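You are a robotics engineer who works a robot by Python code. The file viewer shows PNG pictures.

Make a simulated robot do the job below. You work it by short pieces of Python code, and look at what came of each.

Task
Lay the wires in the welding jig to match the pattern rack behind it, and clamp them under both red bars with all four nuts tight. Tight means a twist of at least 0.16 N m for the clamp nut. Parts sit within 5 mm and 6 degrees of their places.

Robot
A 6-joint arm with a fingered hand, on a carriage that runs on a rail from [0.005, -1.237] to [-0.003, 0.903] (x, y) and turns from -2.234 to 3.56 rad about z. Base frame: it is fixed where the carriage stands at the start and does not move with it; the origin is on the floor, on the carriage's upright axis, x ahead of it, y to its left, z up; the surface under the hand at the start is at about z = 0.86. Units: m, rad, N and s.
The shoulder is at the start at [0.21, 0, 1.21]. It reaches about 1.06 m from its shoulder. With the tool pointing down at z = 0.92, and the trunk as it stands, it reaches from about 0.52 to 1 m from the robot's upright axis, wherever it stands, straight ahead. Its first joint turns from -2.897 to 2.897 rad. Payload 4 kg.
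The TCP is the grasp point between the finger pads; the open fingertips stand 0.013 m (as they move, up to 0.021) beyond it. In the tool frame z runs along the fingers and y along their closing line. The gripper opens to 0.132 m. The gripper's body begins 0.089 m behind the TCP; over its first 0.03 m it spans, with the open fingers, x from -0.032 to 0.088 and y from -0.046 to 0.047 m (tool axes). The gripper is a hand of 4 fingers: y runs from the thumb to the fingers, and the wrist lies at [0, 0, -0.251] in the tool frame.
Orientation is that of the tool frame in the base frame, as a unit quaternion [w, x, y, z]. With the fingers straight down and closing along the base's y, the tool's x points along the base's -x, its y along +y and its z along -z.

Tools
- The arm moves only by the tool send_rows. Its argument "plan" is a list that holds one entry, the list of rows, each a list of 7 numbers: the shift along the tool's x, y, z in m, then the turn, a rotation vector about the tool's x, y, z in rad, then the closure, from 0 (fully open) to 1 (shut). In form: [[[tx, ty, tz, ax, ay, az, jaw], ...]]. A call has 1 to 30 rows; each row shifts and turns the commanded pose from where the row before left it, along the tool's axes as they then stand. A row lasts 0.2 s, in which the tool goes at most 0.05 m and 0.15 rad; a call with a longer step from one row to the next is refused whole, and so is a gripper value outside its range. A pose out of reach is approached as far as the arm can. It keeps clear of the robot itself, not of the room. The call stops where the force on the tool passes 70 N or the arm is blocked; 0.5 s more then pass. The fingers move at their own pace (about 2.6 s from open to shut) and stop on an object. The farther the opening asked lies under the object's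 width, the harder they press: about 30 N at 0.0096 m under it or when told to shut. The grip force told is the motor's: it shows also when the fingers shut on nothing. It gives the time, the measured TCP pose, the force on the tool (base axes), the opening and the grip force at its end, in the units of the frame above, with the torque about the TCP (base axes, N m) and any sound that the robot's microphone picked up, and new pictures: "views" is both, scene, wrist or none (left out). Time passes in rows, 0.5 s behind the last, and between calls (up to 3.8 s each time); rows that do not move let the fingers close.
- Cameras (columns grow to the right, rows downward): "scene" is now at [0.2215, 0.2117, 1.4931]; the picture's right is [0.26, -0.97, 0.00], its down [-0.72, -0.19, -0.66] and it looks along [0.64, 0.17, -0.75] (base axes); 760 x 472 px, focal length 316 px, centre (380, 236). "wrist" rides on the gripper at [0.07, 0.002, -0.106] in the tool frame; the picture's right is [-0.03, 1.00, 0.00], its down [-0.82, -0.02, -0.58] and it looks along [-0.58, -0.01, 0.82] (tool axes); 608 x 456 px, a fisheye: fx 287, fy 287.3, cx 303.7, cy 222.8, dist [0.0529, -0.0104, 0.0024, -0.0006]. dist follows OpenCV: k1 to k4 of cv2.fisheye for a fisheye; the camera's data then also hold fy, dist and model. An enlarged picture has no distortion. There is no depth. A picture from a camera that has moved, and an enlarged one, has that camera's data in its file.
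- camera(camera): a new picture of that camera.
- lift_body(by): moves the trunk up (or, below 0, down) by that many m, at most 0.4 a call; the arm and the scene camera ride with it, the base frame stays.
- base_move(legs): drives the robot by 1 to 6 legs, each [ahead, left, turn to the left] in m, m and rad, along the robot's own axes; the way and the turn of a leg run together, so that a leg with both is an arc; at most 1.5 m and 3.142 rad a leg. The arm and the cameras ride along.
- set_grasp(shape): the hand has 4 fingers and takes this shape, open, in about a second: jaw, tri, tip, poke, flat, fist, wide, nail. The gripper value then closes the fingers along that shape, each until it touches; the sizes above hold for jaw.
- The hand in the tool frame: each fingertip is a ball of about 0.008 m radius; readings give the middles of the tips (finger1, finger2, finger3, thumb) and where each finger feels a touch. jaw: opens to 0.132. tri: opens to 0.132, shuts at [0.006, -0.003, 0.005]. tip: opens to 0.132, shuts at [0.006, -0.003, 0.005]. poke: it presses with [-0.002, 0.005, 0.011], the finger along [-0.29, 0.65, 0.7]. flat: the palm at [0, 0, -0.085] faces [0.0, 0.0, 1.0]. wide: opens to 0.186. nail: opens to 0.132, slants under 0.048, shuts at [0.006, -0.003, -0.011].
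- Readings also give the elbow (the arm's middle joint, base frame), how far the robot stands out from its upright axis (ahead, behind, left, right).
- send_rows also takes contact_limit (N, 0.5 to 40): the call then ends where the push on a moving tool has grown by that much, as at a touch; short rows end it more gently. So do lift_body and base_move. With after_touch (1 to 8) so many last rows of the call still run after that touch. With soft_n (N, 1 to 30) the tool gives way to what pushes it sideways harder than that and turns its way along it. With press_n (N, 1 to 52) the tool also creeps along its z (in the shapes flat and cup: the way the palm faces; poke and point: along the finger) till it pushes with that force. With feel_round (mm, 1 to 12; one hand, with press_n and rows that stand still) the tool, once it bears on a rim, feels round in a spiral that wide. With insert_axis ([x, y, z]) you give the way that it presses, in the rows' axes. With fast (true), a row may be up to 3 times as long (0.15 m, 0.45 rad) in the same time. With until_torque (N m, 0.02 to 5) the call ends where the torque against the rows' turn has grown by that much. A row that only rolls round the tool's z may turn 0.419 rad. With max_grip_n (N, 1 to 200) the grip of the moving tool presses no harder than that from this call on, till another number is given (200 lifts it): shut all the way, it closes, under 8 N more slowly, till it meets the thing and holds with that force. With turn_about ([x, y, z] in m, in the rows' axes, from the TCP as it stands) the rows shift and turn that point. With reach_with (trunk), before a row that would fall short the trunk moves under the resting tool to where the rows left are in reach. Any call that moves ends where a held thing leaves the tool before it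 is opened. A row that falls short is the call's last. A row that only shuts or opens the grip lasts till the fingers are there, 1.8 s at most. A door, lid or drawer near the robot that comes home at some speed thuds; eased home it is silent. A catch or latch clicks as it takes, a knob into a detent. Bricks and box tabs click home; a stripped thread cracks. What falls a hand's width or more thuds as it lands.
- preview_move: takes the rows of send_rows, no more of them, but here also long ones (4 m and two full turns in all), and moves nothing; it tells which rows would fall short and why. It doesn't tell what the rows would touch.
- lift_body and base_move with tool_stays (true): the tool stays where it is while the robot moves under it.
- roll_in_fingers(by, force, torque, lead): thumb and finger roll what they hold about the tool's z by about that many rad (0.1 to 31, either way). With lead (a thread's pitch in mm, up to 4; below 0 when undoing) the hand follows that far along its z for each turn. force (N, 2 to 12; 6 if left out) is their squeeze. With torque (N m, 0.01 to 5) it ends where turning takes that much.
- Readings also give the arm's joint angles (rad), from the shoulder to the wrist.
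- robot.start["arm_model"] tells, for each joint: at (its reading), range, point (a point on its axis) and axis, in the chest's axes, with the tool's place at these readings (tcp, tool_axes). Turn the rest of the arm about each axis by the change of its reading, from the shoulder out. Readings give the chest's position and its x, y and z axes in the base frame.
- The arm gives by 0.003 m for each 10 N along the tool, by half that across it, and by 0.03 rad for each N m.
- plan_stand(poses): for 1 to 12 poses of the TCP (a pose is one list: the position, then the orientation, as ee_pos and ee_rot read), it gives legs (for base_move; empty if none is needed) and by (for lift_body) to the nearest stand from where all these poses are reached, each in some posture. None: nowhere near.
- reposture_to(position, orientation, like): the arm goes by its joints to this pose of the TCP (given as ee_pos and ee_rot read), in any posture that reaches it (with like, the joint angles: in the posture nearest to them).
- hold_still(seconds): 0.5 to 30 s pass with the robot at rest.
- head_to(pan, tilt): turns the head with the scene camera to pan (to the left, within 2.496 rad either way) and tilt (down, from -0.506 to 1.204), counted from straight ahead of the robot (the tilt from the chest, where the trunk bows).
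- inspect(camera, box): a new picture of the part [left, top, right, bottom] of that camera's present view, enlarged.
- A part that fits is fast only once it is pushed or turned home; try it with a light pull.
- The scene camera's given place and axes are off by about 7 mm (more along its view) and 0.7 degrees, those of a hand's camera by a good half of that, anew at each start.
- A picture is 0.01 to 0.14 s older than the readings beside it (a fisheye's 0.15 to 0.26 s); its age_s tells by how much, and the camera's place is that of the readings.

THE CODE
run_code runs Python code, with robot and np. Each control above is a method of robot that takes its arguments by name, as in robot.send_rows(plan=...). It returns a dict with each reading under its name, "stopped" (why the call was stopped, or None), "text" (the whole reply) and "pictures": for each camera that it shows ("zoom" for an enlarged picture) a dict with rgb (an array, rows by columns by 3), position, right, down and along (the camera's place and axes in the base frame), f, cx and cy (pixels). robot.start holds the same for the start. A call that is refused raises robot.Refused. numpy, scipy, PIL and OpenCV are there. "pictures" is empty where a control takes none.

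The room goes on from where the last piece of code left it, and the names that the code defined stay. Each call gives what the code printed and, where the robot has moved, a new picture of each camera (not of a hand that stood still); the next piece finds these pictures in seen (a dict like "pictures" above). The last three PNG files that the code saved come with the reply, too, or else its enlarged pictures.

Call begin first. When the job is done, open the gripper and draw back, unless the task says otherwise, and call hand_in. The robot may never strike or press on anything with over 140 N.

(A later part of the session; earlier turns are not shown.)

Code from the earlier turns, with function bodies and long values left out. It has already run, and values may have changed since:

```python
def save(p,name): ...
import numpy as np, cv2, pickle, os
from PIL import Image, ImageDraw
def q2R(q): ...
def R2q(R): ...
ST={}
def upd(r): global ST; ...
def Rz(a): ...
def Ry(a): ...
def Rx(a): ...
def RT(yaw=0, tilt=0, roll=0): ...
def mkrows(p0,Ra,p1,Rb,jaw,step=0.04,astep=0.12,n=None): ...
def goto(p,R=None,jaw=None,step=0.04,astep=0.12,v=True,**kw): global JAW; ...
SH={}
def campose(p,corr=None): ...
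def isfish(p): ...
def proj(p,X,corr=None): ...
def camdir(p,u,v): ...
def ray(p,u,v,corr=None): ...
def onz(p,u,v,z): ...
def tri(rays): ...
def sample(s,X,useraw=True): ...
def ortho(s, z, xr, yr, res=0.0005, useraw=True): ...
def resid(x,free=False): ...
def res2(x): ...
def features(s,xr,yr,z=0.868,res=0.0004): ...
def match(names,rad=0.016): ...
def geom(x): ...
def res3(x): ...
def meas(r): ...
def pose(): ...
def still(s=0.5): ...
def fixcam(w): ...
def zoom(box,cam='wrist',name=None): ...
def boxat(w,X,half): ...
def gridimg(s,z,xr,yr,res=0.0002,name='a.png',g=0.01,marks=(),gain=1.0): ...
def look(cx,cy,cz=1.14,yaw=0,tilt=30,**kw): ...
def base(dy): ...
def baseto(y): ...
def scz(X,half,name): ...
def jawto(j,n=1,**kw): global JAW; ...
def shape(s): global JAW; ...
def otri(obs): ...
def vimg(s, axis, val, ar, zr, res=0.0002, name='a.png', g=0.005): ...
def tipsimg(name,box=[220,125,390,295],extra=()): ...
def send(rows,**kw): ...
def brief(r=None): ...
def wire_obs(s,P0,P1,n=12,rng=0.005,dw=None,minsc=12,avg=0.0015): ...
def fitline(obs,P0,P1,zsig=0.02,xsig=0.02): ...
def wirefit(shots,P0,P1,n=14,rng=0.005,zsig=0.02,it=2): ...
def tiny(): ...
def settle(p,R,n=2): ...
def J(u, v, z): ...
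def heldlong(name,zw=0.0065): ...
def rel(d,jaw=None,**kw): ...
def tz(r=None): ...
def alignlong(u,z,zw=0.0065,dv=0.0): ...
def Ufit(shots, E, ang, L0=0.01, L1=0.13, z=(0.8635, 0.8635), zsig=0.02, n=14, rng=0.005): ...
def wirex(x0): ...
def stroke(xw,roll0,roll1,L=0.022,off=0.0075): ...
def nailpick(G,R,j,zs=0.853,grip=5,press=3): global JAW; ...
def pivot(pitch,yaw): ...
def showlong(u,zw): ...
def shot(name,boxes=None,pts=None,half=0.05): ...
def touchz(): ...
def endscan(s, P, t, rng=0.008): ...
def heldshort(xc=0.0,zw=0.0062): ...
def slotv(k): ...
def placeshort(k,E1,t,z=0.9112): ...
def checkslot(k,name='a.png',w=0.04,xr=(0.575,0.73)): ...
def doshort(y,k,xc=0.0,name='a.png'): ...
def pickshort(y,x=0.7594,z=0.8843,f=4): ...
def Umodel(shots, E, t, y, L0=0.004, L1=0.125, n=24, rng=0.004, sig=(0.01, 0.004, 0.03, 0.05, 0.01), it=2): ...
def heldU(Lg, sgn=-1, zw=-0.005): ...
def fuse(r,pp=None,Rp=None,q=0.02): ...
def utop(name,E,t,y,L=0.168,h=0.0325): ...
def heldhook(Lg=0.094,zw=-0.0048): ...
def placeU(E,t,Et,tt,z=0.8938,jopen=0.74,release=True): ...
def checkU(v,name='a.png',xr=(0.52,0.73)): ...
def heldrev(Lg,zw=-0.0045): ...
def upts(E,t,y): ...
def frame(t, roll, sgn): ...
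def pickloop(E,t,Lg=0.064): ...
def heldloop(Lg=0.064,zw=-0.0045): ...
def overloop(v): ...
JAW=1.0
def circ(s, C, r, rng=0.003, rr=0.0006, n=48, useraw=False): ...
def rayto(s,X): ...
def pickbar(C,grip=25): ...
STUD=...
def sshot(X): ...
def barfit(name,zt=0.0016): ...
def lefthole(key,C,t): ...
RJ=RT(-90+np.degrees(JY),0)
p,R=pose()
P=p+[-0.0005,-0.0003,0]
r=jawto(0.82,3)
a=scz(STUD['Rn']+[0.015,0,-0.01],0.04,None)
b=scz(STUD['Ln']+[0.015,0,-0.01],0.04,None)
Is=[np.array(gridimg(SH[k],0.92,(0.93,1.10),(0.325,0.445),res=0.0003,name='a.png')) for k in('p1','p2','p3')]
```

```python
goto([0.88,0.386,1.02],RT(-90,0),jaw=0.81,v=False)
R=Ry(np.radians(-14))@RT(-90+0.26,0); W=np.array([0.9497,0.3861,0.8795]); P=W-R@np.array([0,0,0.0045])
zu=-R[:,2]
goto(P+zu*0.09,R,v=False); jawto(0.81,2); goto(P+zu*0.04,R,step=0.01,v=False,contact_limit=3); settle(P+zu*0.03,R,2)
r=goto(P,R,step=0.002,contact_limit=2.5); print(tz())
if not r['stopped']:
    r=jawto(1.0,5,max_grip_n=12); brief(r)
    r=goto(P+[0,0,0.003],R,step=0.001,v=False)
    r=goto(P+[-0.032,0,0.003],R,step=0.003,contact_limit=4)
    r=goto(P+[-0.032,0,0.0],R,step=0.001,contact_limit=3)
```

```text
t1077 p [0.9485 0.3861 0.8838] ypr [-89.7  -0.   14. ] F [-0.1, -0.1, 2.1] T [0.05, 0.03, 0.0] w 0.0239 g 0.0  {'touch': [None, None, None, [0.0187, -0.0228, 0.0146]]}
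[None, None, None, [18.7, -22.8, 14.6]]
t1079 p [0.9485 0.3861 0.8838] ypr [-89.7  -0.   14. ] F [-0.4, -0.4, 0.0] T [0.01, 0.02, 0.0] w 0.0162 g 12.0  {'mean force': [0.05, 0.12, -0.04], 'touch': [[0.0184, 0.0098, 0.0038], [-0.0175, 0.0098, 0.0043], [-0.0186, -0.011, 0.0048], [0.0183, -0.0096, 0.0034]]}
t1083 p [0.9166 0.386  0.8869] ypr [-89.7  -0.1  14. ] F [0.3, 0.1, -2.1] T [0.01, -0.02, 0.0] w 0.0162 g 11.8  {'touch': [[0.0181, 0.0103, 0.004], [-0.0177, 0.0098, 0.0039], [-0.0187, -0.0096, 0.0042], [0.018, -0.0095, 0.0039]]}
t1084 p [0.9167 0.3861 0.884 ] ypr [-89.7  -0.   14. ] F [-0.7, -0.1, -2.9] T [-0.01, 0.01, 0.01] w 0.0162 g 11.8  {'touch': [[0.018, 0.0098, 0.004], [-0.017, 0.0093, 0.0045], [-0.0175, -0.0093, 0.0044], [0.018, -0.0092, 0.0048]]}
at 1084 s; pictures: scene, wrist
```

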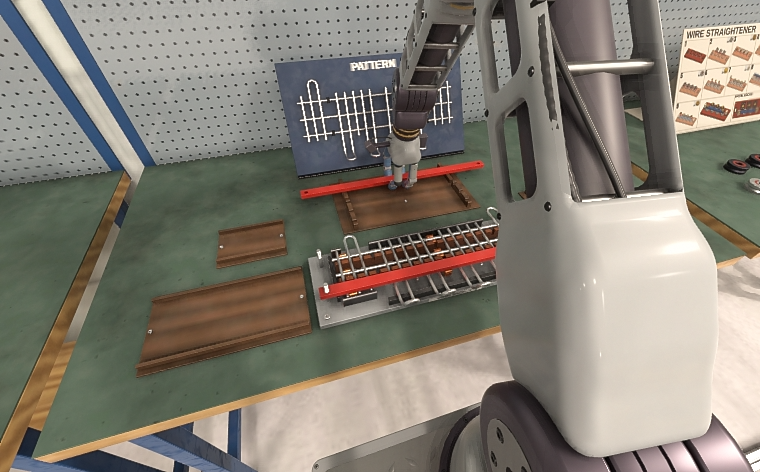

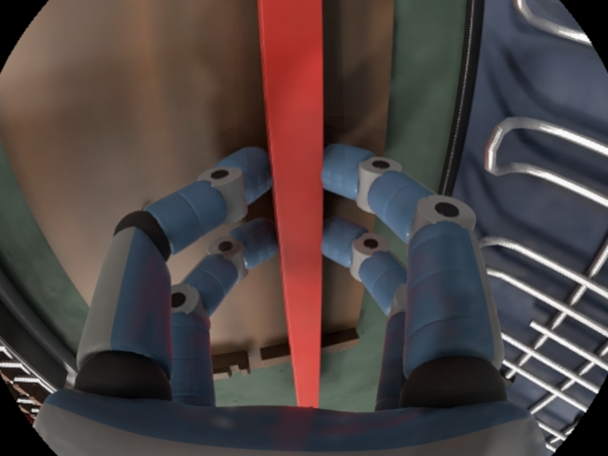

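```python
r=rel([0,0,-0.0012],step=0.0006,contact_limit=2.5)
jawto(0.83,3); rel([-0.002,0,0.02],step=0.004,v=False); rel([-0.01,0,0.05],v=False)
H=[]
for yy in(0.154,0.618):
    P=[0.90,yy+(0.0),1.02]; R=RT(-90 if False else 0,12); goto([0.88,pose()[0][1],1.02],v=False); goto(P,R,jaw=0.3,v=False); settle(P,R,2)
    s=shot('hh',pts=[[0.9177,yy,0.884]],half=0.02); X,r_,I=circ(s,np.array([0.9177,yy,0.884]),0.0047,rng=0.005); H.append(X); print(X,r_)
tiny()
```

```text
t1084 p [0.9166 0.3861 0.8828] ypr [-89.7  -0.   13.9] F [0.5, -0.1, -2.8] T [-0.02, 0.0, 0.02] w 0.0162 g 11.9  {'touch': [[0.0178, 0.0093, 0.0041], [-0.0181, 0.0099, 0.0032], [-0.0178, -0.01, 0.0039], [0.0191, -0.0096, 0.0037]]}
[0.9192 0.1546 0.884 ] 0.004800000000000002
[0.9156 0.6182 0.884 ] 0.004800000000000002
at 1102 s; pictures: scene, wrist, t.png
```

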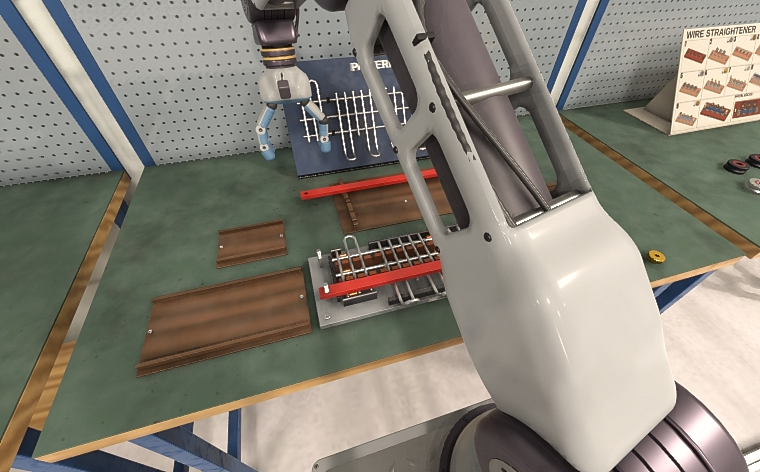

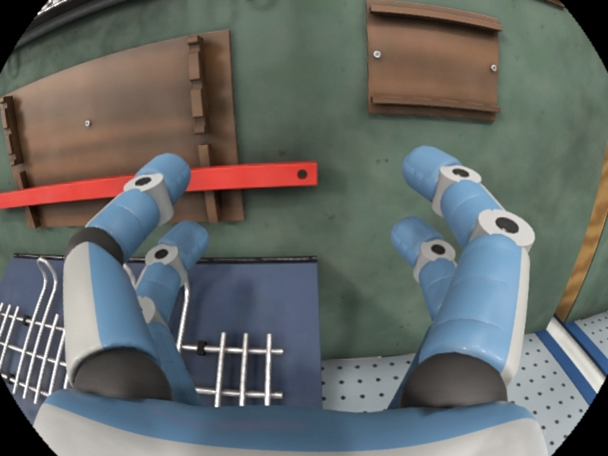

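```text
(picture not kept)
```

```python
goto([0.87,0.45,1.03],RT(-45,0),jaw=0.81,v=False)
pg=pickbar([0.9174,0.3864])
if pg is not None and touchz() is not None:
    p,R=pose(); goto([p[0]-0.008,p[1],0.96],R,step=0.01,v=False)
    Cf=(STUD['Lf']+STUD['Rf'])/2
    goto([Cf[0],Cf[1],0.96],RJ,step=0.012,v=False); goto([Cf[0],Cf[1],0.94],RJ,step=0.004,contact_limit=3,v=False); settle([Cf[0],Cf[1],0.937],RJ,3)
    C,t=barfit('b1'); I,s=lefthole('Lf',C,t); save(s['tiles'][0],'b.png')
    gridimg(SH['b1'],0.896,(0.655,0.73),(0.15,0.47),res=0.00025,name='c.png',marks=[J(0.02,v,0.896) for v in(0.055,-0.187)])
```

```text
0.0237 [0.127, 0.766, 0.0, 1.482, -0.005, 0.897, -0.112]
t1114 p [0.9176 0.3865 0.8856] ypr [-89.7  -0.   -0. ] F [0.1, -0.1, 1.2] T [0.0, -0.08, 0.02] w 0.0237 g 0.0  
t1116 p [0.9176 0.3865 0.8856] ypr [-89.7  -0.   -0. ] F [-0.2, 0.7, 0.0] T [0.02, 0.02, 0.01] w 0.016 g 24.8  {'mean force': [-0.16, -0.1, -0.25], 'touch': [[0.0184, 0.0105, 0.0038], [-0.0179, 0.0093, 0.0051], [-0.0187, -0.0105, 0.0043], [0.0185, -0.0089, 0.005]]}
t1118 p [0.9175 0.3863 0.8977] ypr [-89.7  -0.   -0. ] F [-0.4, -0.9, -2.8] T [-0.02, -0.03, 0.0] w 0.016 g 24.3  {'touch': [[0.0177, 0.0109, 0.0038], [-0.0175, 0.0096, 0.0047], [-0.0176, -0.0101, 0.0037], [0.018, -0.0092, 0.0051]]}
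[0.0, 0.06, -2.77] [-0.01, 0.0, -0.04] 0.016 [[17.8, 11.1, 4.2], [-17.4, 10.3, 5.0], [-17.4, -10.2, 4.1], [18.9, -9.3, 5.3]]
bar in tool: y 0.74 z 0.59 yaw 0.15 pitch -0.10  res 0.03 n 68
holes [0.6941 0.6171 0.9368] [0.6944 0.1531 0.9362]
left hole by scene [0.6929 0.6161 0.9368] minus stud [ 0.1145 -0.5042 16.8383] 0.004800000000000001
at 1131 s; pictures: scene, wrist, b.png, c.png
```

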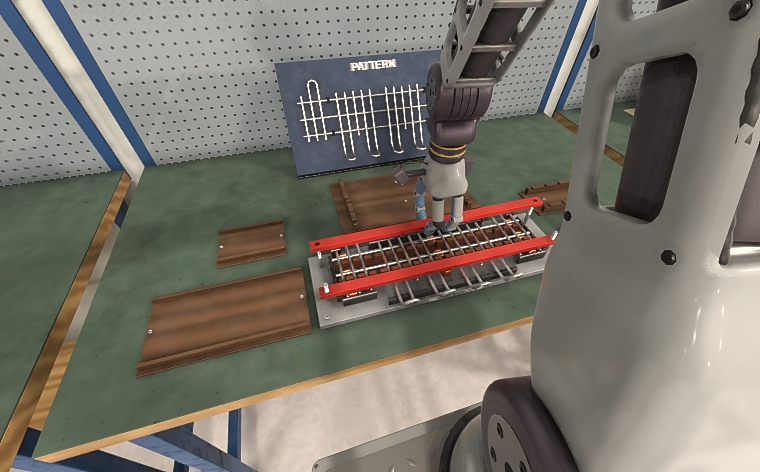

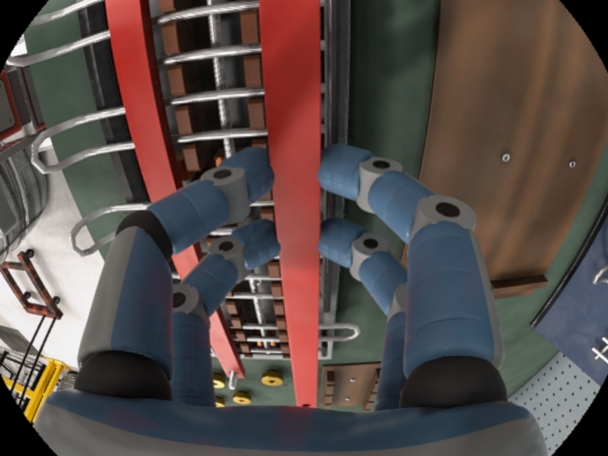

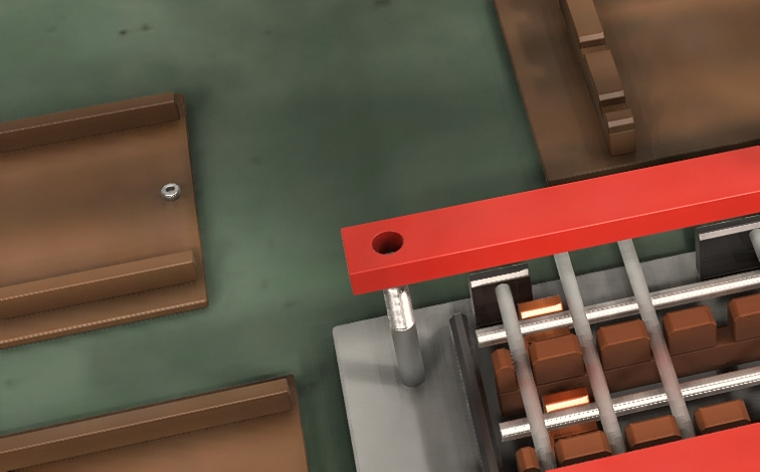

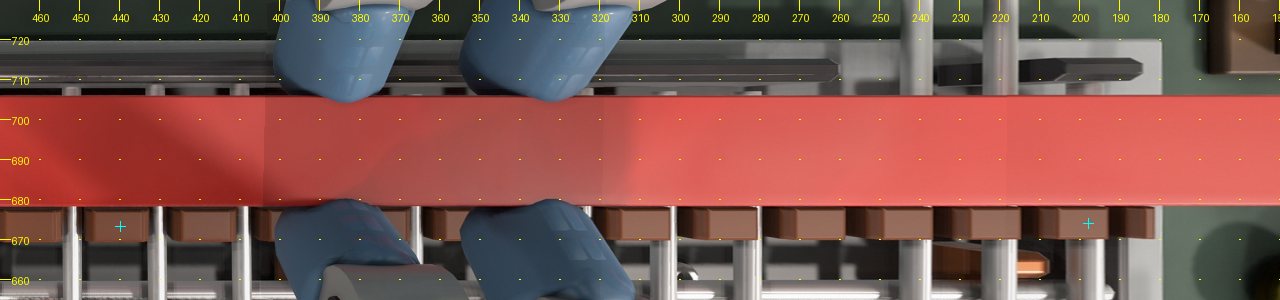

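```python
p,R=pose(); P=p+[-0.0004,0.0003,0]; R=Rz(np.radians(0.11))@R
goto(P,R,v=False)
r=goto([P[0],P[1],0.923],R,step=0.001,contact_limit=3)
a=scz(STUD['Rf']+[0.015,0,0],0.04,None); b=scz(STUD['Lf']+[0.015,0,0],0.04,None)
Image.fromarray(np.hstack([b['rgb'],a['rgb']])).save('a.png')
```

```text
t1135 p [0.6931 0.3854 0.9232] ypr [-89.7  -0.   -0. ] F [0.4, -0.2, -2.3] T [0.0, 0.04, 0.0] w 0.016 g 25.1  {'touch': [[0.0179, 0.0105, 0.004], [-0.0175, 0.0101, 0.0048], [-0.0182, -0.0095, 0.0042], [0.019, -0.0099, 0.0054]]}
at 1135 s; pictures: scene, wrist, a.png
```

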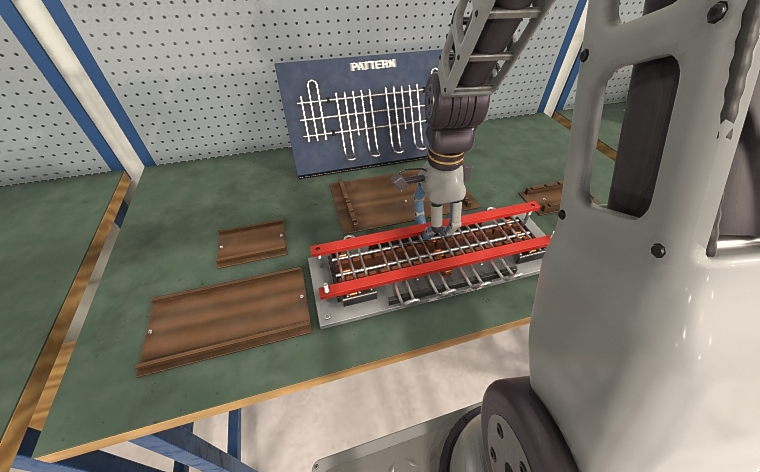

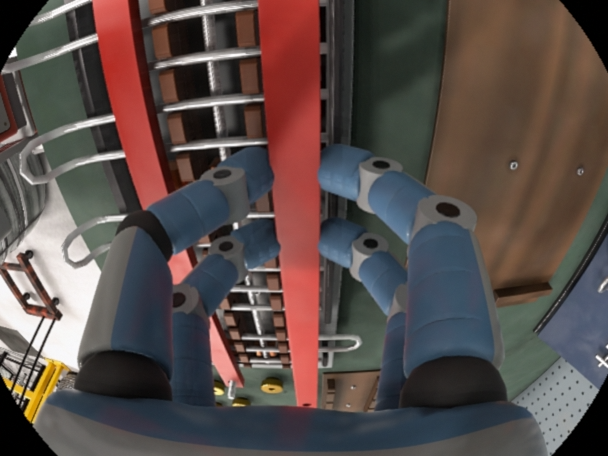

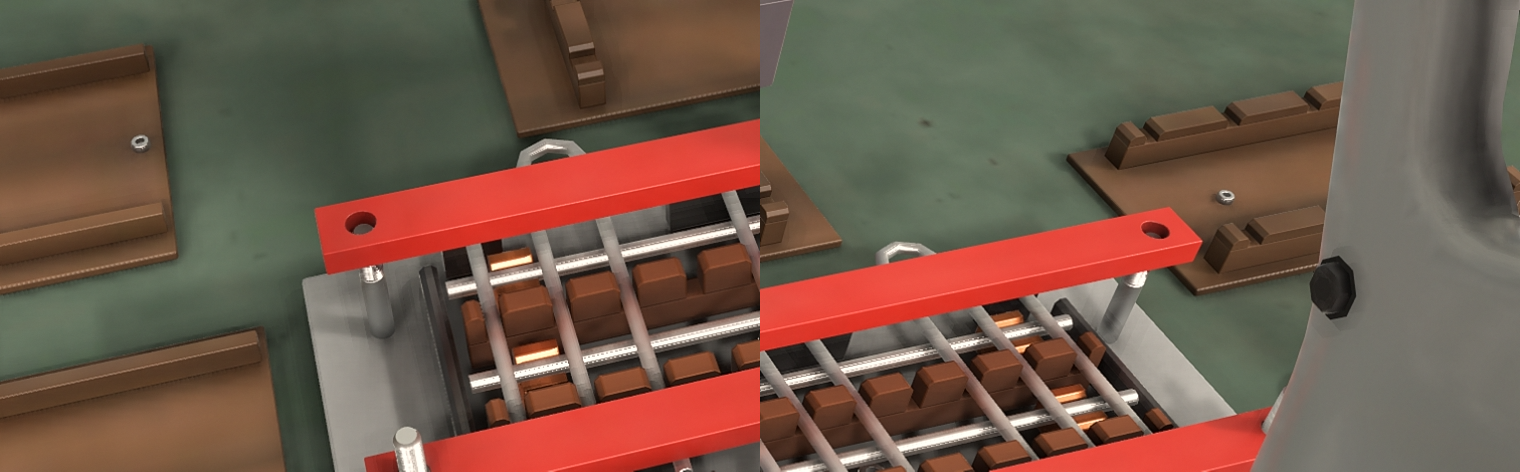

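```python
r=goto([P[0],P[1],0.9098],R,step=0.001,contact_limit=3)
r=jawto(0.82,3); brief(r)
rel([0,0,0.02],step=0.004,v=False); rel([0,0,0.09],v=False)
a=scz(STUD['Rf']+[0.0,0,-0.01],0.04,None); b=scz(STUD['Lf']+[0.0,0,-0.01],0.04,None)
Image.fromarray(np.hstack([b['rgb'],a['rgb']])).save('a.png')
goto([0.68,0.42,1.03],RT(0,0),jaw=0,v=False)
baseto(0.30)
NUT0=[(0.646,0.0712),(0.558,0.0495),(0.5865,-0.0158),(0.5325,-0.0517)]
obs={i:[] for i in range(4)}; tiles=[]
for j,P in enumerate(([0.56,0.06,1.0],[0.66,-0.04,1.0],[0.58,-0.06,1.0])):
    R=RT(0,20); goto(P,R,v=False); settle(P,R,2)
    s=shot('n%d'%j,pts=[[a,b,0.877] for a,b in NUT0],half=0.025)
    for i,(a,b) in enumerate(NUT0):
        X,r_,I=circ(s,np.array([a,b,0.877]),0.0044,rng=0.004,rr=0.0005); obs[i].append((X,r_,rayto(s,X))); tiles.append(I)
NUT=[]
for i,o in obs.items():
    X,e=tri([a[2] for a in o]); NUT.append(X); print(i,[np.round(a[0][:2]*1000,1) for a in o],[round(float(a[1])*1000,1) for a in o],X,np.round(np.array(e)*1000,2))
Image.fromarray(np.vstack([np.hstack(tiles[:6]),np.hstack(tiles[6:])])).resize((900,300)).save('b.png')
```

```text
t1138 p [0.6932 0.3855 0.9099] ypr [-89.7  -0.1  -0. ] F [0.1, -0.1, -2.4] T [0.01, 0.0, -0.01] w 0.016 g 24.5  {'touch': [[0.0175, 0.0096, 0.0043], [-0.017, 0.0098, 0.0049], [-0.0183, -0.0104, 0.0048], [0.018, -0.0098, 0.0048]]}
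t1139 p [0.6932 0.3855 0.9099] ypr [-89.7  -0.1  -0. ] F [-0.6, 0.7, 0.6] T [-0.01, 0.01, -0.05] w 0.0238 g 0.0  {'mean force': [-0.07, -0.15, -0.21]}
t1146 p [0.68   0.2725 1.0297] ypr [-0.1 -0.1  0.1] F [0.3, -1.4, -0.6] T [0.01, -0.01, -0.01] w 0.1323 g 0.3  
[0.0012, 0.3051, 0.018]
0 [array([644.9,  69.2]), array([644.7,  67.2]), array([643.6,  74.9])] [4.3, 4.3, 4.9] [0.6433 0.0693 0.8803] [0.17 3.5  3.65]
1 [array([558.5,  47.8]), array([558.3,  45.7]), array([558.3,  47.1])] [4.3, 4.3, 4.3] [0.5583 0.0472 0.8756] [0.63 1.05 0.46]
2 [array([586.4, -16.5]), array([586.2, -18.4]), array([586.1, -17.3])] [4.3, 4.3, 4.3] [ 0.5863 -0.0175  0.8757] [0.63 0.9  0.34]
3 [array([533.6, -51.5]), array([533.4, -53.1]), array([533.1, -51.9])] [4.3, 4.3, 4.3] [ 0.5332 -0.0524  0.8759] [0.57 0.85 0.52]
at 1159 s; pictures: scene, wrist, a.png, b.png
```

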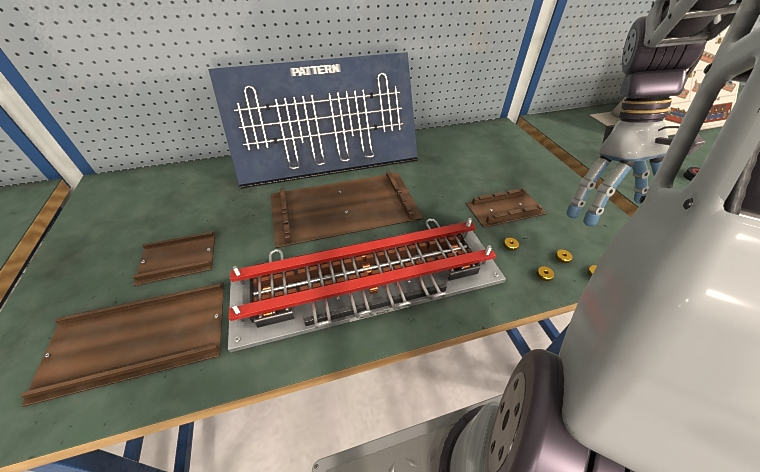

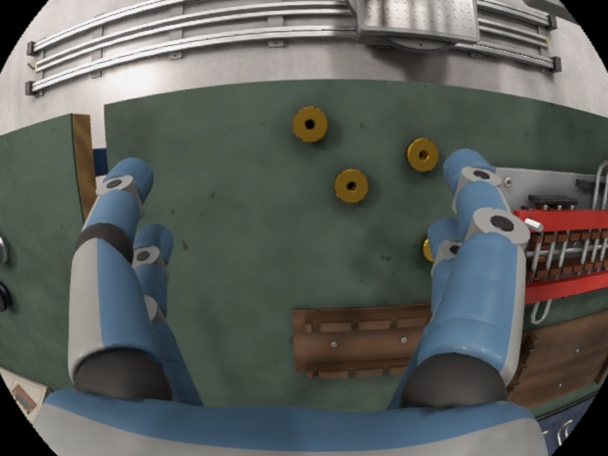

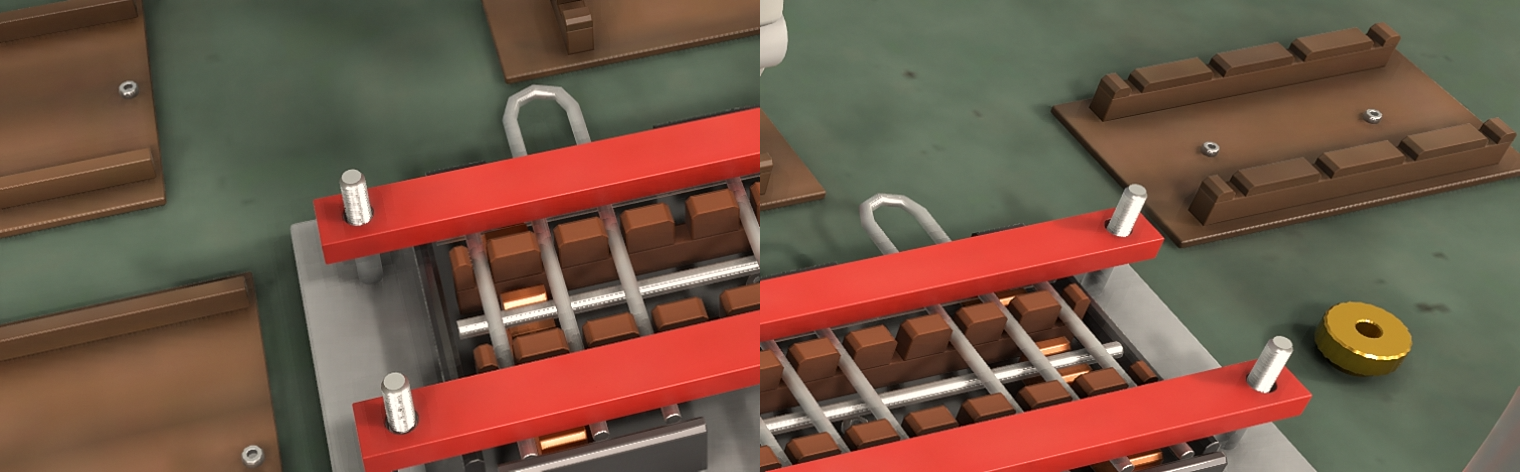

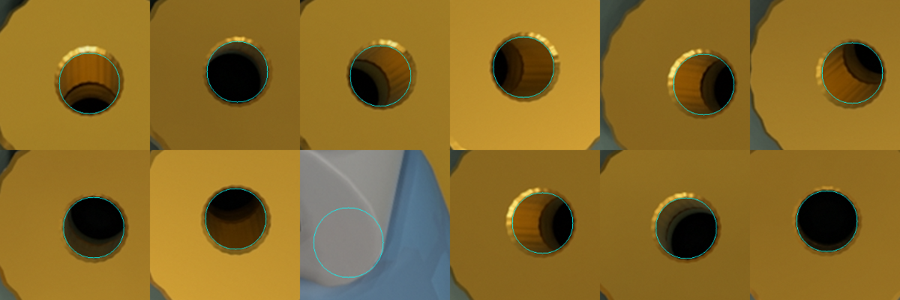

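```python
NUT=[np.array([0.6450,0.0690]),np.array([0.5584,0.0475]),np.array([0.5863,-0.0172]),np.array([0.5333,-0.0521])]
def nutlook(name,zt=0.0005):
    p,R=pose(); C=p+R@np.array([0,0,zt]); s=shot(name,pts=[C],half=0.025)
    X,r_,I=circ(s,C,0.0043,rng=0.003,rr=0.0002); return X,R.T@(X-p),r_,s
def picknut(i,yaw=0,grip=15):
    R=RT(yaw,0); P=np.array([*NUT[i],0.877])
    goto(P+[0,0,0.09],R,jaw=0.8,v=False); jawto(0.8,2); goto(P+[0,0,0.03],R,step=0.015,v=False); settle(P+[0,0,0.025],R,2)
    p,_=pose(); s=shot('np',pts=[[*NUT[i],0.8765]],half=0.025); X,r_,I=circ(s,np.array([*NUT[i],0.876]),0.0043,rng=0.004,rr=0.0002); print('nut seen',X,r_)
    P[:2]=(X[:2]*2+NUT[i])/3
    goto(P+[0,0,0.02],R,v=False); r=goto(P,R,step=0.002,contact_limit=2.5)
    if r['stopped']: print(tz()); return False
    r=jawto(1.0,5,max_grip_n=grip); brief(r); print(r['fingertips'])
    print('on bench',nutlook('nl')[1]*1000)
    r=rel([0,0,0.012],step=0.003,v=False); r=still(2); print(r['mean force'],r['gripper_width'],tz())
    X,Xt,r_,s=nutlook('nl'); print('in hand',Xt*1000,r_); save(s['tiles'][0],'a.png'); return True
picknut(0)
```

```text
nut seen [0.6448 0.0706 0.876 ] 0.004300000000000001
t1169 p [0.6449 0.0701 0.877 ] ypr [ 0. -0. -0.] F [0.7, 0.1, 0.1] T [0.01, 0.01, 0.04] w 0.0265 g 0.0  
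t1171 p [0.6449 0.0701 0.877 ] ypr [ 0. -0. -0.] F [-0.2, -0.3, 0.0] T [0.01, 0.0, -0.01] w 0.0005 g 14.8  {'mean force': [0.09, -0.1, 0.12], 'touch': [[0.0162, 0.0011, 0.0034], [-0.0161, -0.0009, 0.0034], [-0.0152, -0.0064, 0.0044], None]}
[[0.0179, 0.0039, 0.0032], [-0.0179, 0.0017, 0.0029], [-0.0186, -0.009, 0.0036], [0.02, -0.0041, 0.003]]
on bench [ 1.28   -2.96    0.4999]
[0.11, 0.11, -0.73] 0.0004 [[15.7, 1.0, 3.0], [-16.0, -1.2, 2.9], [-16.0, -6.1, 3.7], None]
in hand [ 1.1997 -2.9601  0.5   ] 0.0041
at 1176 s; pictures: scene, wrist, a.png
```

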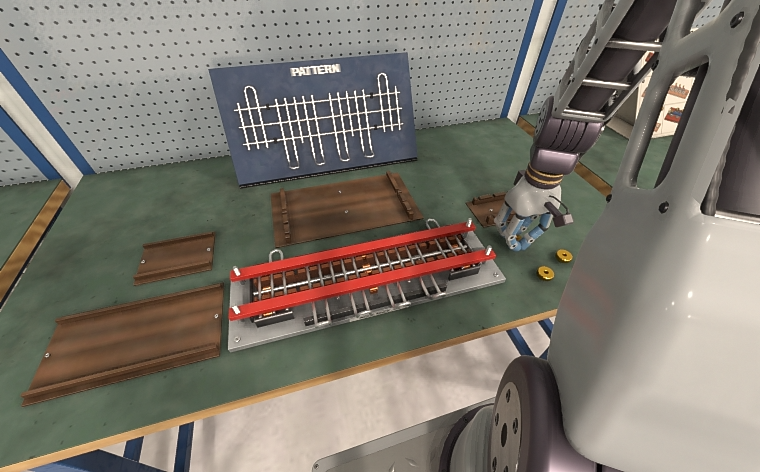

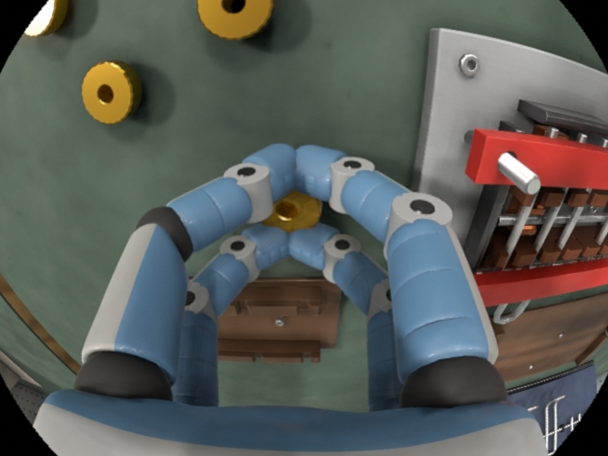

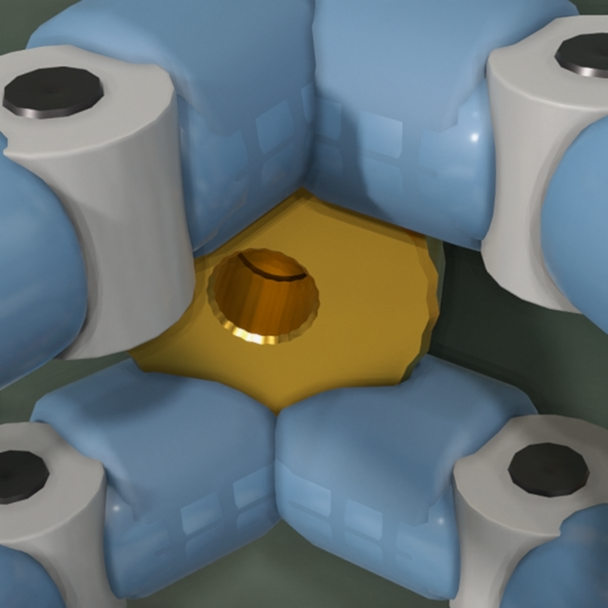

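```python
r=still(0.5)
print(ST['text'] if 'text' in ST else ST)
import inspect
```

```text
t: 1176.3
ee_pos: [0.6455, 0.0691, 0.8899]
ee_rot: [0.002, 0.0, 1.0, -0.001]
contact_force: [-0.1, -1.1, -1.0]
mean force: [0.02, -0.25, -1.01]
wrist_torque: [0.02, -0.02, 0.01]
gripper_width: 0.0004
grasp_force: 15.1
shape: jaw
fingertips: [[0.0187, 0.0041, 0.0031], [-0.018, 0.0012, 0.0031], [-0.0186, -0.009, 0.0036], [0.02, -0.0028, 0.0036]]
touch: [[0.0162, 0.0012, 0.0031], [-0.0161, -0.0014, 0.0028], [-0.0157, -0.0053, 0.0041], -]
joint angles: [0.6, 0.45, 0.0, 2.194, 0.002, 0.492, -2.154]
elbow: [0.4629, 0.1846, 1.4533]
trunk travel left (down, up): [-0.404, 0.224]
robot x, y, heading: [-0.0036, 0.2996, 0.022]
stands out: [0.704, 0.3, 0.831, 1.772]
chest position: [0.2794, 0.3089, 1.0883]
chest axes: [[0.9998, 0.0181, 0.0], [-0.0181, 0.9998, 0.0], [0.0, 0.0, 1.0]]
head pan, tilt: [-0.302, 0.799]
at 1176 s; pictures: scene, wrist
```

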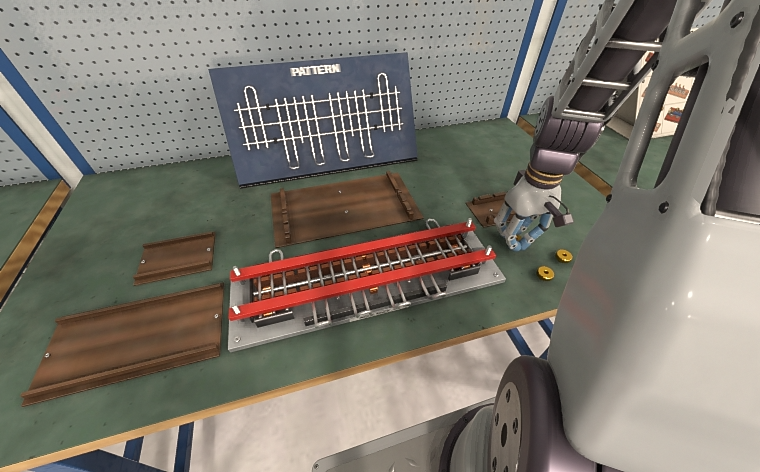

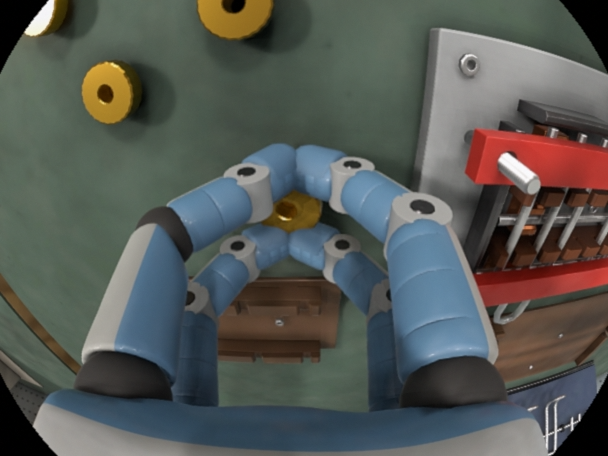

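```python
p,R=pose()
r=goto([p[0],p[1],0.8772],R,step=0.002,contact_limit=2.5); print(tz())
r=jawto(0.75,3); brief(r); print(r['fingertips'],tz())
X,Xt,r_,s=nutlook('nl'); print(X,Xt*1000,r_); save(s['tiles'][0],'a.png')
for rr_ in (0.0145,0.016):
    X2,r2,I=circ(s,X,rr_,rng=0.001,rr=0.001); print(X2,r2)
```

```text
t1178 p [0.6448 0.0699 0.8774] ypr [-0.  -0.1 -0. ] F [0.2, -0.8, -1.1] T [0.0, -0.02, -0.02] w 0.0004 g 14.6  {'touch': [[0.0163, 0.0009, 0.0034], [-0.0159, -0.0011, 0.0029], [-0.0162, -0.0057, 0.004], None]}
[[16.3, 0.9, 3.4], [-15.9, -1.1, 2.9], [-16.2, -5.7, 4.0], None]
t1180 p [0.6448 0.0699 0.8774] ypr [-0.  -0.1 -0. ] F [0.3, -0.5, -0.2] T [-0.02, -0.05, -0.01] w 0.0206 g 3.0  {'mean force': [-0.07, 0.26, -0.07], 'touch': [None, None, [-0.013, -0.0115, 0.0012], [0.0158, -0.0137, 0.0012]]}
[[0.018, 0.0095, 0.0019], [-0.0178, 0.0099, 0.0017], [-0.018, -0.0104, 0.0025], [0.0195, -0.0147, 0.003]] [None, None, [-13.0, -11.5, 1.2], [15.8, -13.7, 1.2]]
[0.6463 0.0721 0.8769] [-1.4396  2.1603  0.5005] 0.0041
[0.6465 0.0718 0.8769] 0.014799999999999994
[0.6453 0.0715 0.8769] 0.01679999999999999
at 1180 s; pictures: scene, wrist, a.png
```

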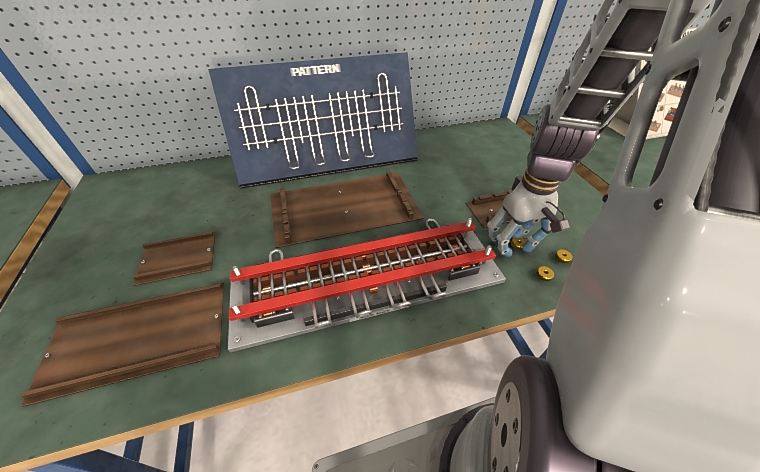

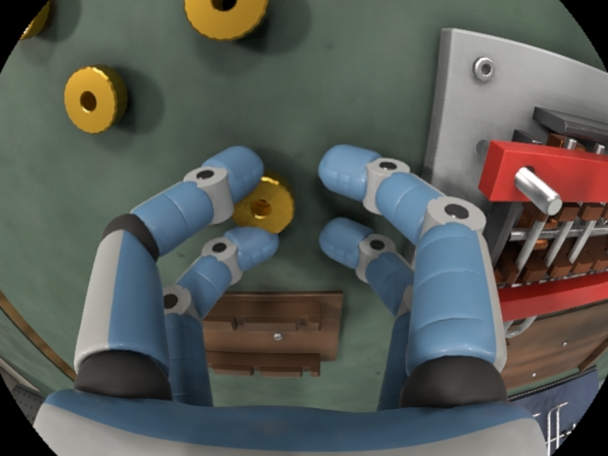

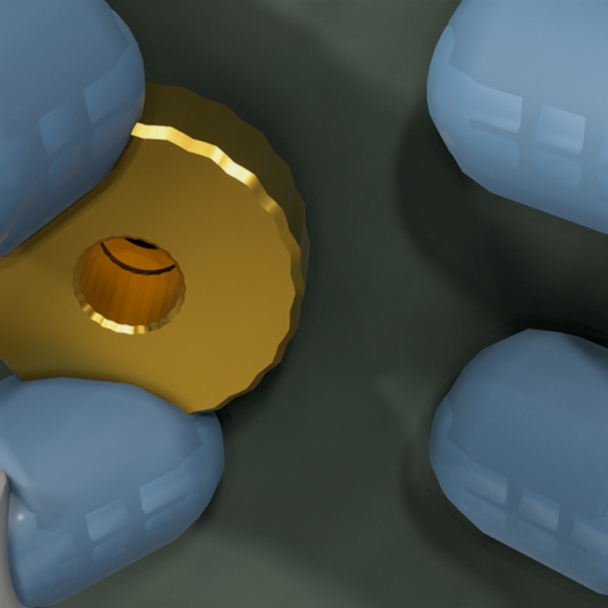

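```python
r=still(1.5); print(r['mean force'],r['fingertips'],tz(),r['gripper_width'],r['grasp_force'])
r=rel([0,0,0.003],step=0.003,v=False); r=still(1.5); print(r['mean force'],r['fingertips'],tz())
p,R=pose(); s=shot('nl',pts=[p+R@np.array([0,-0.012,0.003])],half=0.035); save(s['tiles'][0],'a.png')
scz(p,0.05,'b.png')
```

```text
[0.1, 0.34, 0.09] [[0.0187, 0.0237, 0.0048], [-0.0181, 0.0223, 0.005], [-0.0179, -0.0221, 0.0056], [0.0186, -0.0242, 0.0048]] [None, None, [-12.7, -22.2, 4.8], [15.7, -22.3, 4.1]] 0.0322 1.0
[-0.12, 0.03, -0.67] [[0.0187, 0.0237, 0.0048], [-0.0181, 0.0223, 0.005], [-0.0179, -0.0221, 0.0056], [0.0186, -0.0242, 0.0048]] [None, None, [-12.6, -22.0, 4.9], [14.8, -22.8, 3.8]]
at 1184 s; pictures: scene, wrist, a.png, b.png
```

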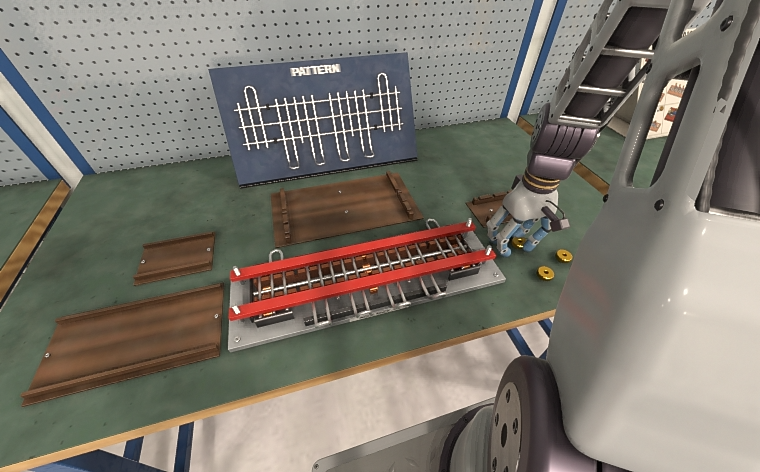

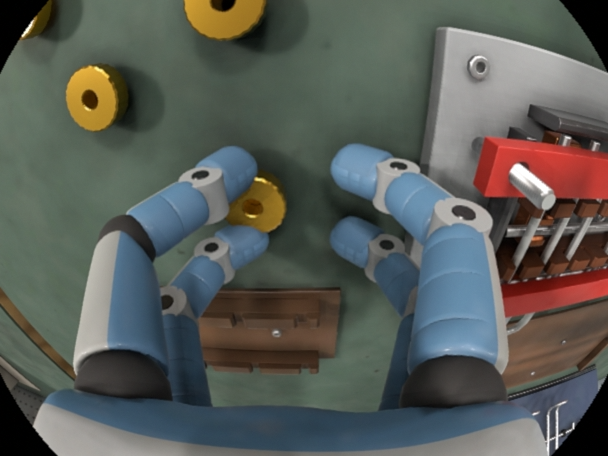

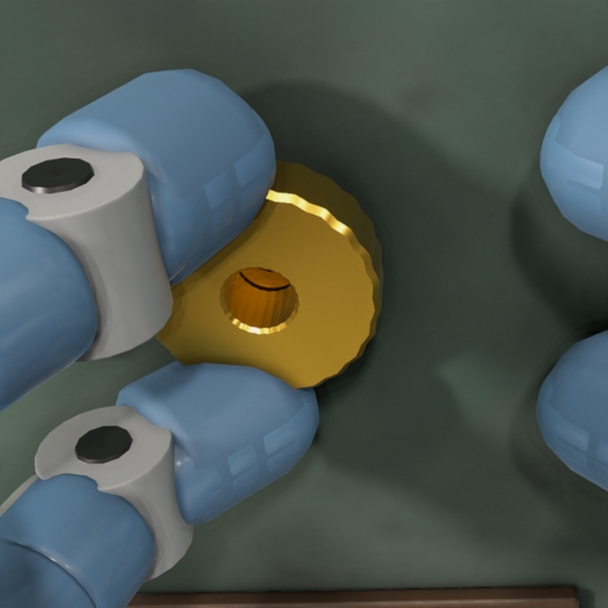

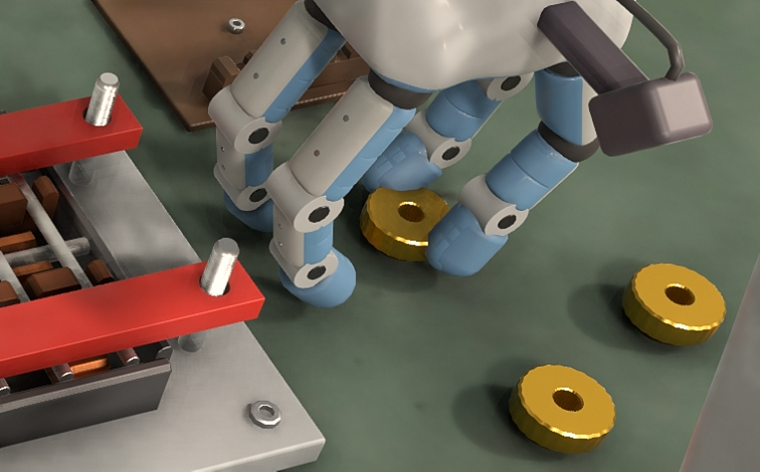

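```python
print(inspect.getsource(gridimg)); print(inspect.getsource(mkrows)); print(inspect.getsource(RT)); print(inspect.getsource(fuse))
s=shot('cn',pts=[[0.575,0.135,0.872]],half=0.04)
gridimg(s,0.872,(0.54,0.64),(0.10,0.19),0.00015,'a.png')
p,R=pose(); C=p+R@np.array([0.001,-0.022,0.0005]); s=shot('nl',pts=[C],half=0.025)
X,r_,I=circ(s,C,0.0043,rng=0.004,rr=0.0002); print(X,R.T@(X-p)*1000,r_); save(I,'b.png')
```

```text
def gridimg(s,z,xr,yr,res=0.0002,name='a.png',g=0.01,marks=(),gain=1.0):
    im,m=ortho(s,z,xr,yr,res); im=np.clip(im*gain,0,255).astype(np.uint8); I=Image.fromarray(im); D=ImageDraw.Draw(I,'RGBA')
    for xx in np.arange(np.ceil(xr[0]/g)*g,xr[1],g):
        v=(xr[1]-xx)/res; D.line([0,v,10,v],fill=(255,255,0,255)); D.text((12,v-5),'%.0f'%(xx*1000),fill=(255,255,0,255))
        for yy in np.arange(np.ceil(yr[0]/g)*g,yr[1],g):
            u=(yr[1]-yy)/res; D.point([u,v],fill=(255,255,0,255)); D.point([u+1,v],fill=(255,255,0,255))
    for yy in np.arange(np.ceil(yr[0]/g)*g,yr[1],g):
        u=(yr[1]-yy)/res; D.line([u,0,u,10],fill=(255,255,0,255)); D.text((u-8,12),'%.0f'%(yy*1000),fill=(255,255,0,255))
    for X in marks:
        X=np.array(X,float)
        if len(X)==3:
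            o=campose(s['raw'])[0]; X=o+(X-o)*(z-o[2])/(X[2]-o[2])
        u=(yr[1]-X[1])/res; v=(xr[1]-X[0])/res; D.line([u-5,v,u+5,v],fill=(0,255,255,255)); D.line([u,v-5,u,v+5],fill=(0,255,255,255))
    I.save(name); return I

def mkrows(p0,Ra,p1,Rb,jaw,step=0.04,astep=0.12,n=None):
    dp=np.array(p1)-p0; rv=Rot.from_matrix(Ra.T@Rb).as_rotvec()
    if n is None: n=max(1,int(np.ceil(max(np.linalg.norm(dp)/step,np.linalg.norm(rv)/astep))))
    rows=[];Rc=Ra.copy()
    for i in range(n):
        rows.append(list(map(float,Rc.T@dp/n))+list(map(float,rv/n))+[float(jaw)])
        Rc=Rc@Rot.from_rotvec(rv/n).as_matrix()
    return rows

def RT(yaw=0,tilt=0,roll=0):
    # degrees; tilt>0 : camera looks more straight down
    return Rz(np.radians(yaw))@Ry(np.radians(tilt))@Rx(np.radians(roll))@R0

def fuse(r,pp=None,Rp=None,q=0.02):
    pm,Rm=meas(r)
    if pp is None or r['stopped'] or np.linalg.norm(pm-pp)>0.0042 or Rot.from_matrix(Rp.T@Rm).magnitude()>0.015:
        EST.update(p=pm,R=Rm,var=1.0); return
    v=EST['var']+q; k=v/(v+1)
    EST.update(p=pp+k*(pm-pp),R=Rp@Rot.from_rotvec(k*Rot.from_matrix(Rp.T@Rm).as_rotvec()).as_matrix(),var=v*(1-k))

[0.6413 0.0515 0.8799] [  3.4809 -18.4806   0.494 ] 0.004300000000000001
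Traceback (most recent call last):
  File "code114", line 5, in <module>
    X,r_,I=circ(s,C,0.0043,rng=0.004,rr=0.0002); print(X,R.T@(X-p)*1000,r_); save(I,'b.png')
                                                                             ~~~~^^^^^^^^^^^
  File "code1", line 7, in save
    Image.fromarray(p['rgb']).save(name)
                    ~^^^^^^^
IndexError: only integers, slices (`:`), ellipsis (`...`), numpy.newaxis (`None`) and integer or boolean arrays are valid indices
at 1185 s; pictures: scene, wrist, a.png
```

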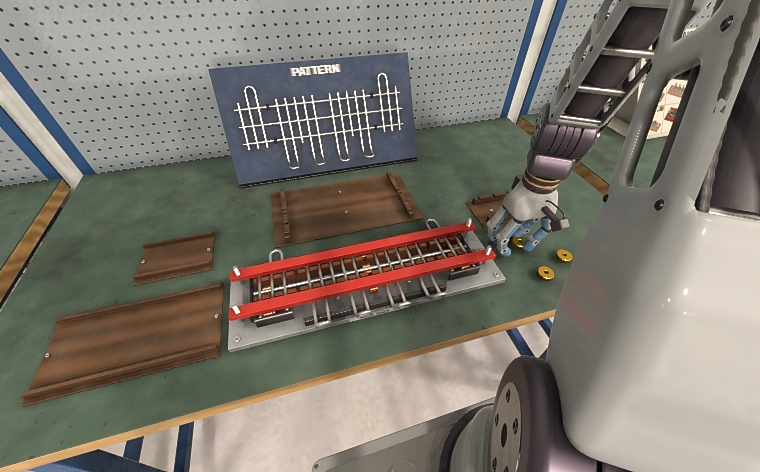

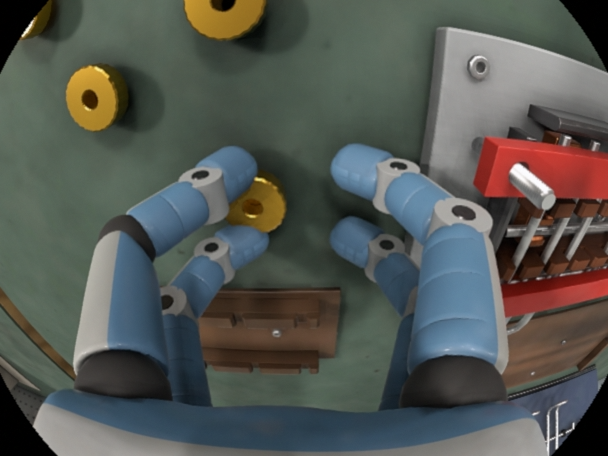

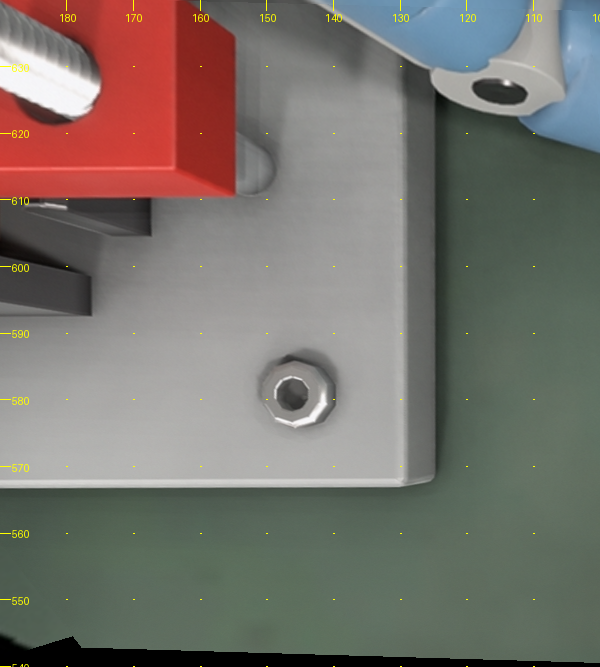

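```python
def orbit(C,yaw1,jaw=None,z=None,astep=0.14,off=None,v=False,**kw):
    # turn tool about the vertical axis through C to yaw1 (deg, continuous from YAW)
    global YAW,JAW
    if jaw is not None: JAW=jaw
    p,R=pose()
    y0=np.degrees(np.arctan2(-R[0,1],R[1,1])); y0+=360*np.round((YAW-y0)/360)
    if off is None: off=R.T@(np.array([C[0],C[1],p[2]])-p); off[2]=0
    n=max(1,int(np.ceil(abs(np.radians(yaw1-y0))/astep))); rows=[]; pa,Ra=p,R
    for i in range(1,n+1):
        Rb=RT(y0+(yaw1-y0)*i/n); zz=p[2] if z is None else p[2]+(z-p[2])*i/n
        pb=np.array([C[0],C[1],zz])-Rb@off
        rows+=mkrows(pa,Ra,pb,Rb,JAW,n=1); pa,Ra=pb,Rb
    for i in range(0,len(rows),30):
        r=send(rows[i:i+30],**kw)
        if r['stopped']: break
    p,R=pose(); y=np.degrees(np.arctan2(-R[0,1],R[1,1]))
    q=r['joint angles']; yq=-np.degrees(q[0]+q[6])-90
    YAW=y+360*np.round((yq-y)/360)
    if v or r['stopped']: brief(r)
    return r
YAW=0
r=rel([0,0,0.02],step=0.004,v=False); print(tz())
r=orbit([0.643,0.045],-225,v=True); print(YAW,r['joint angles'],tz())
R=RT(-225); CN=np.array([0.567,0.129,0]); dg=np.array([1,1,0])/2**.5
noff=np.array([0.0015,-0.0185,0])
P=CN-dg*(0.01475+0.010)-R@noff; P[2]=0.90
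r=goto(P,R,step=0.015); print(tz())
scz(P+[0,0,-0.02],0.06,'b.png')
```

```text
[None, None, [-13.3, -21.7, 5.1], [15.0, -23.4, 3.8]]
t1193 p [0.6239 0.0285 0.9005] ypr [134.9  -0.1   0. ] F [0.4, -0.6, -0.5] T [-0.02, 0.02, 0.02] w 0.0322 g 1.0  {'touch': [None, None, [-0.0123, -0.0221, 0.0049], [0.0153, -0.0234, 0.0039]]}
-225.05084121292538 [0.703, 0.443, 0.0, 2.164, 0.0, 0.541, 1.676] [None, None, [-12.3, -22.1, 4.9], [15.3, -23.4, 3.9]]
t1195 p [0.5352 0.0993 0.9002] ypr [135.   -0.1   0. ] F [-0.7, -0.3, -0.9] T [-0.05, 0.03, 0.01] w 0.0322 g 0.6  {'touch': [None, None, [-0.0134, -0.0224, 0.0045], [0.0152, -0.0228, 0.0041]]}
[None, None, [-13.4, -22.4, 4.5], [15.2, -22.8, 4.1]]
at 1195 s; pictures: scene, wrist, b.png
```

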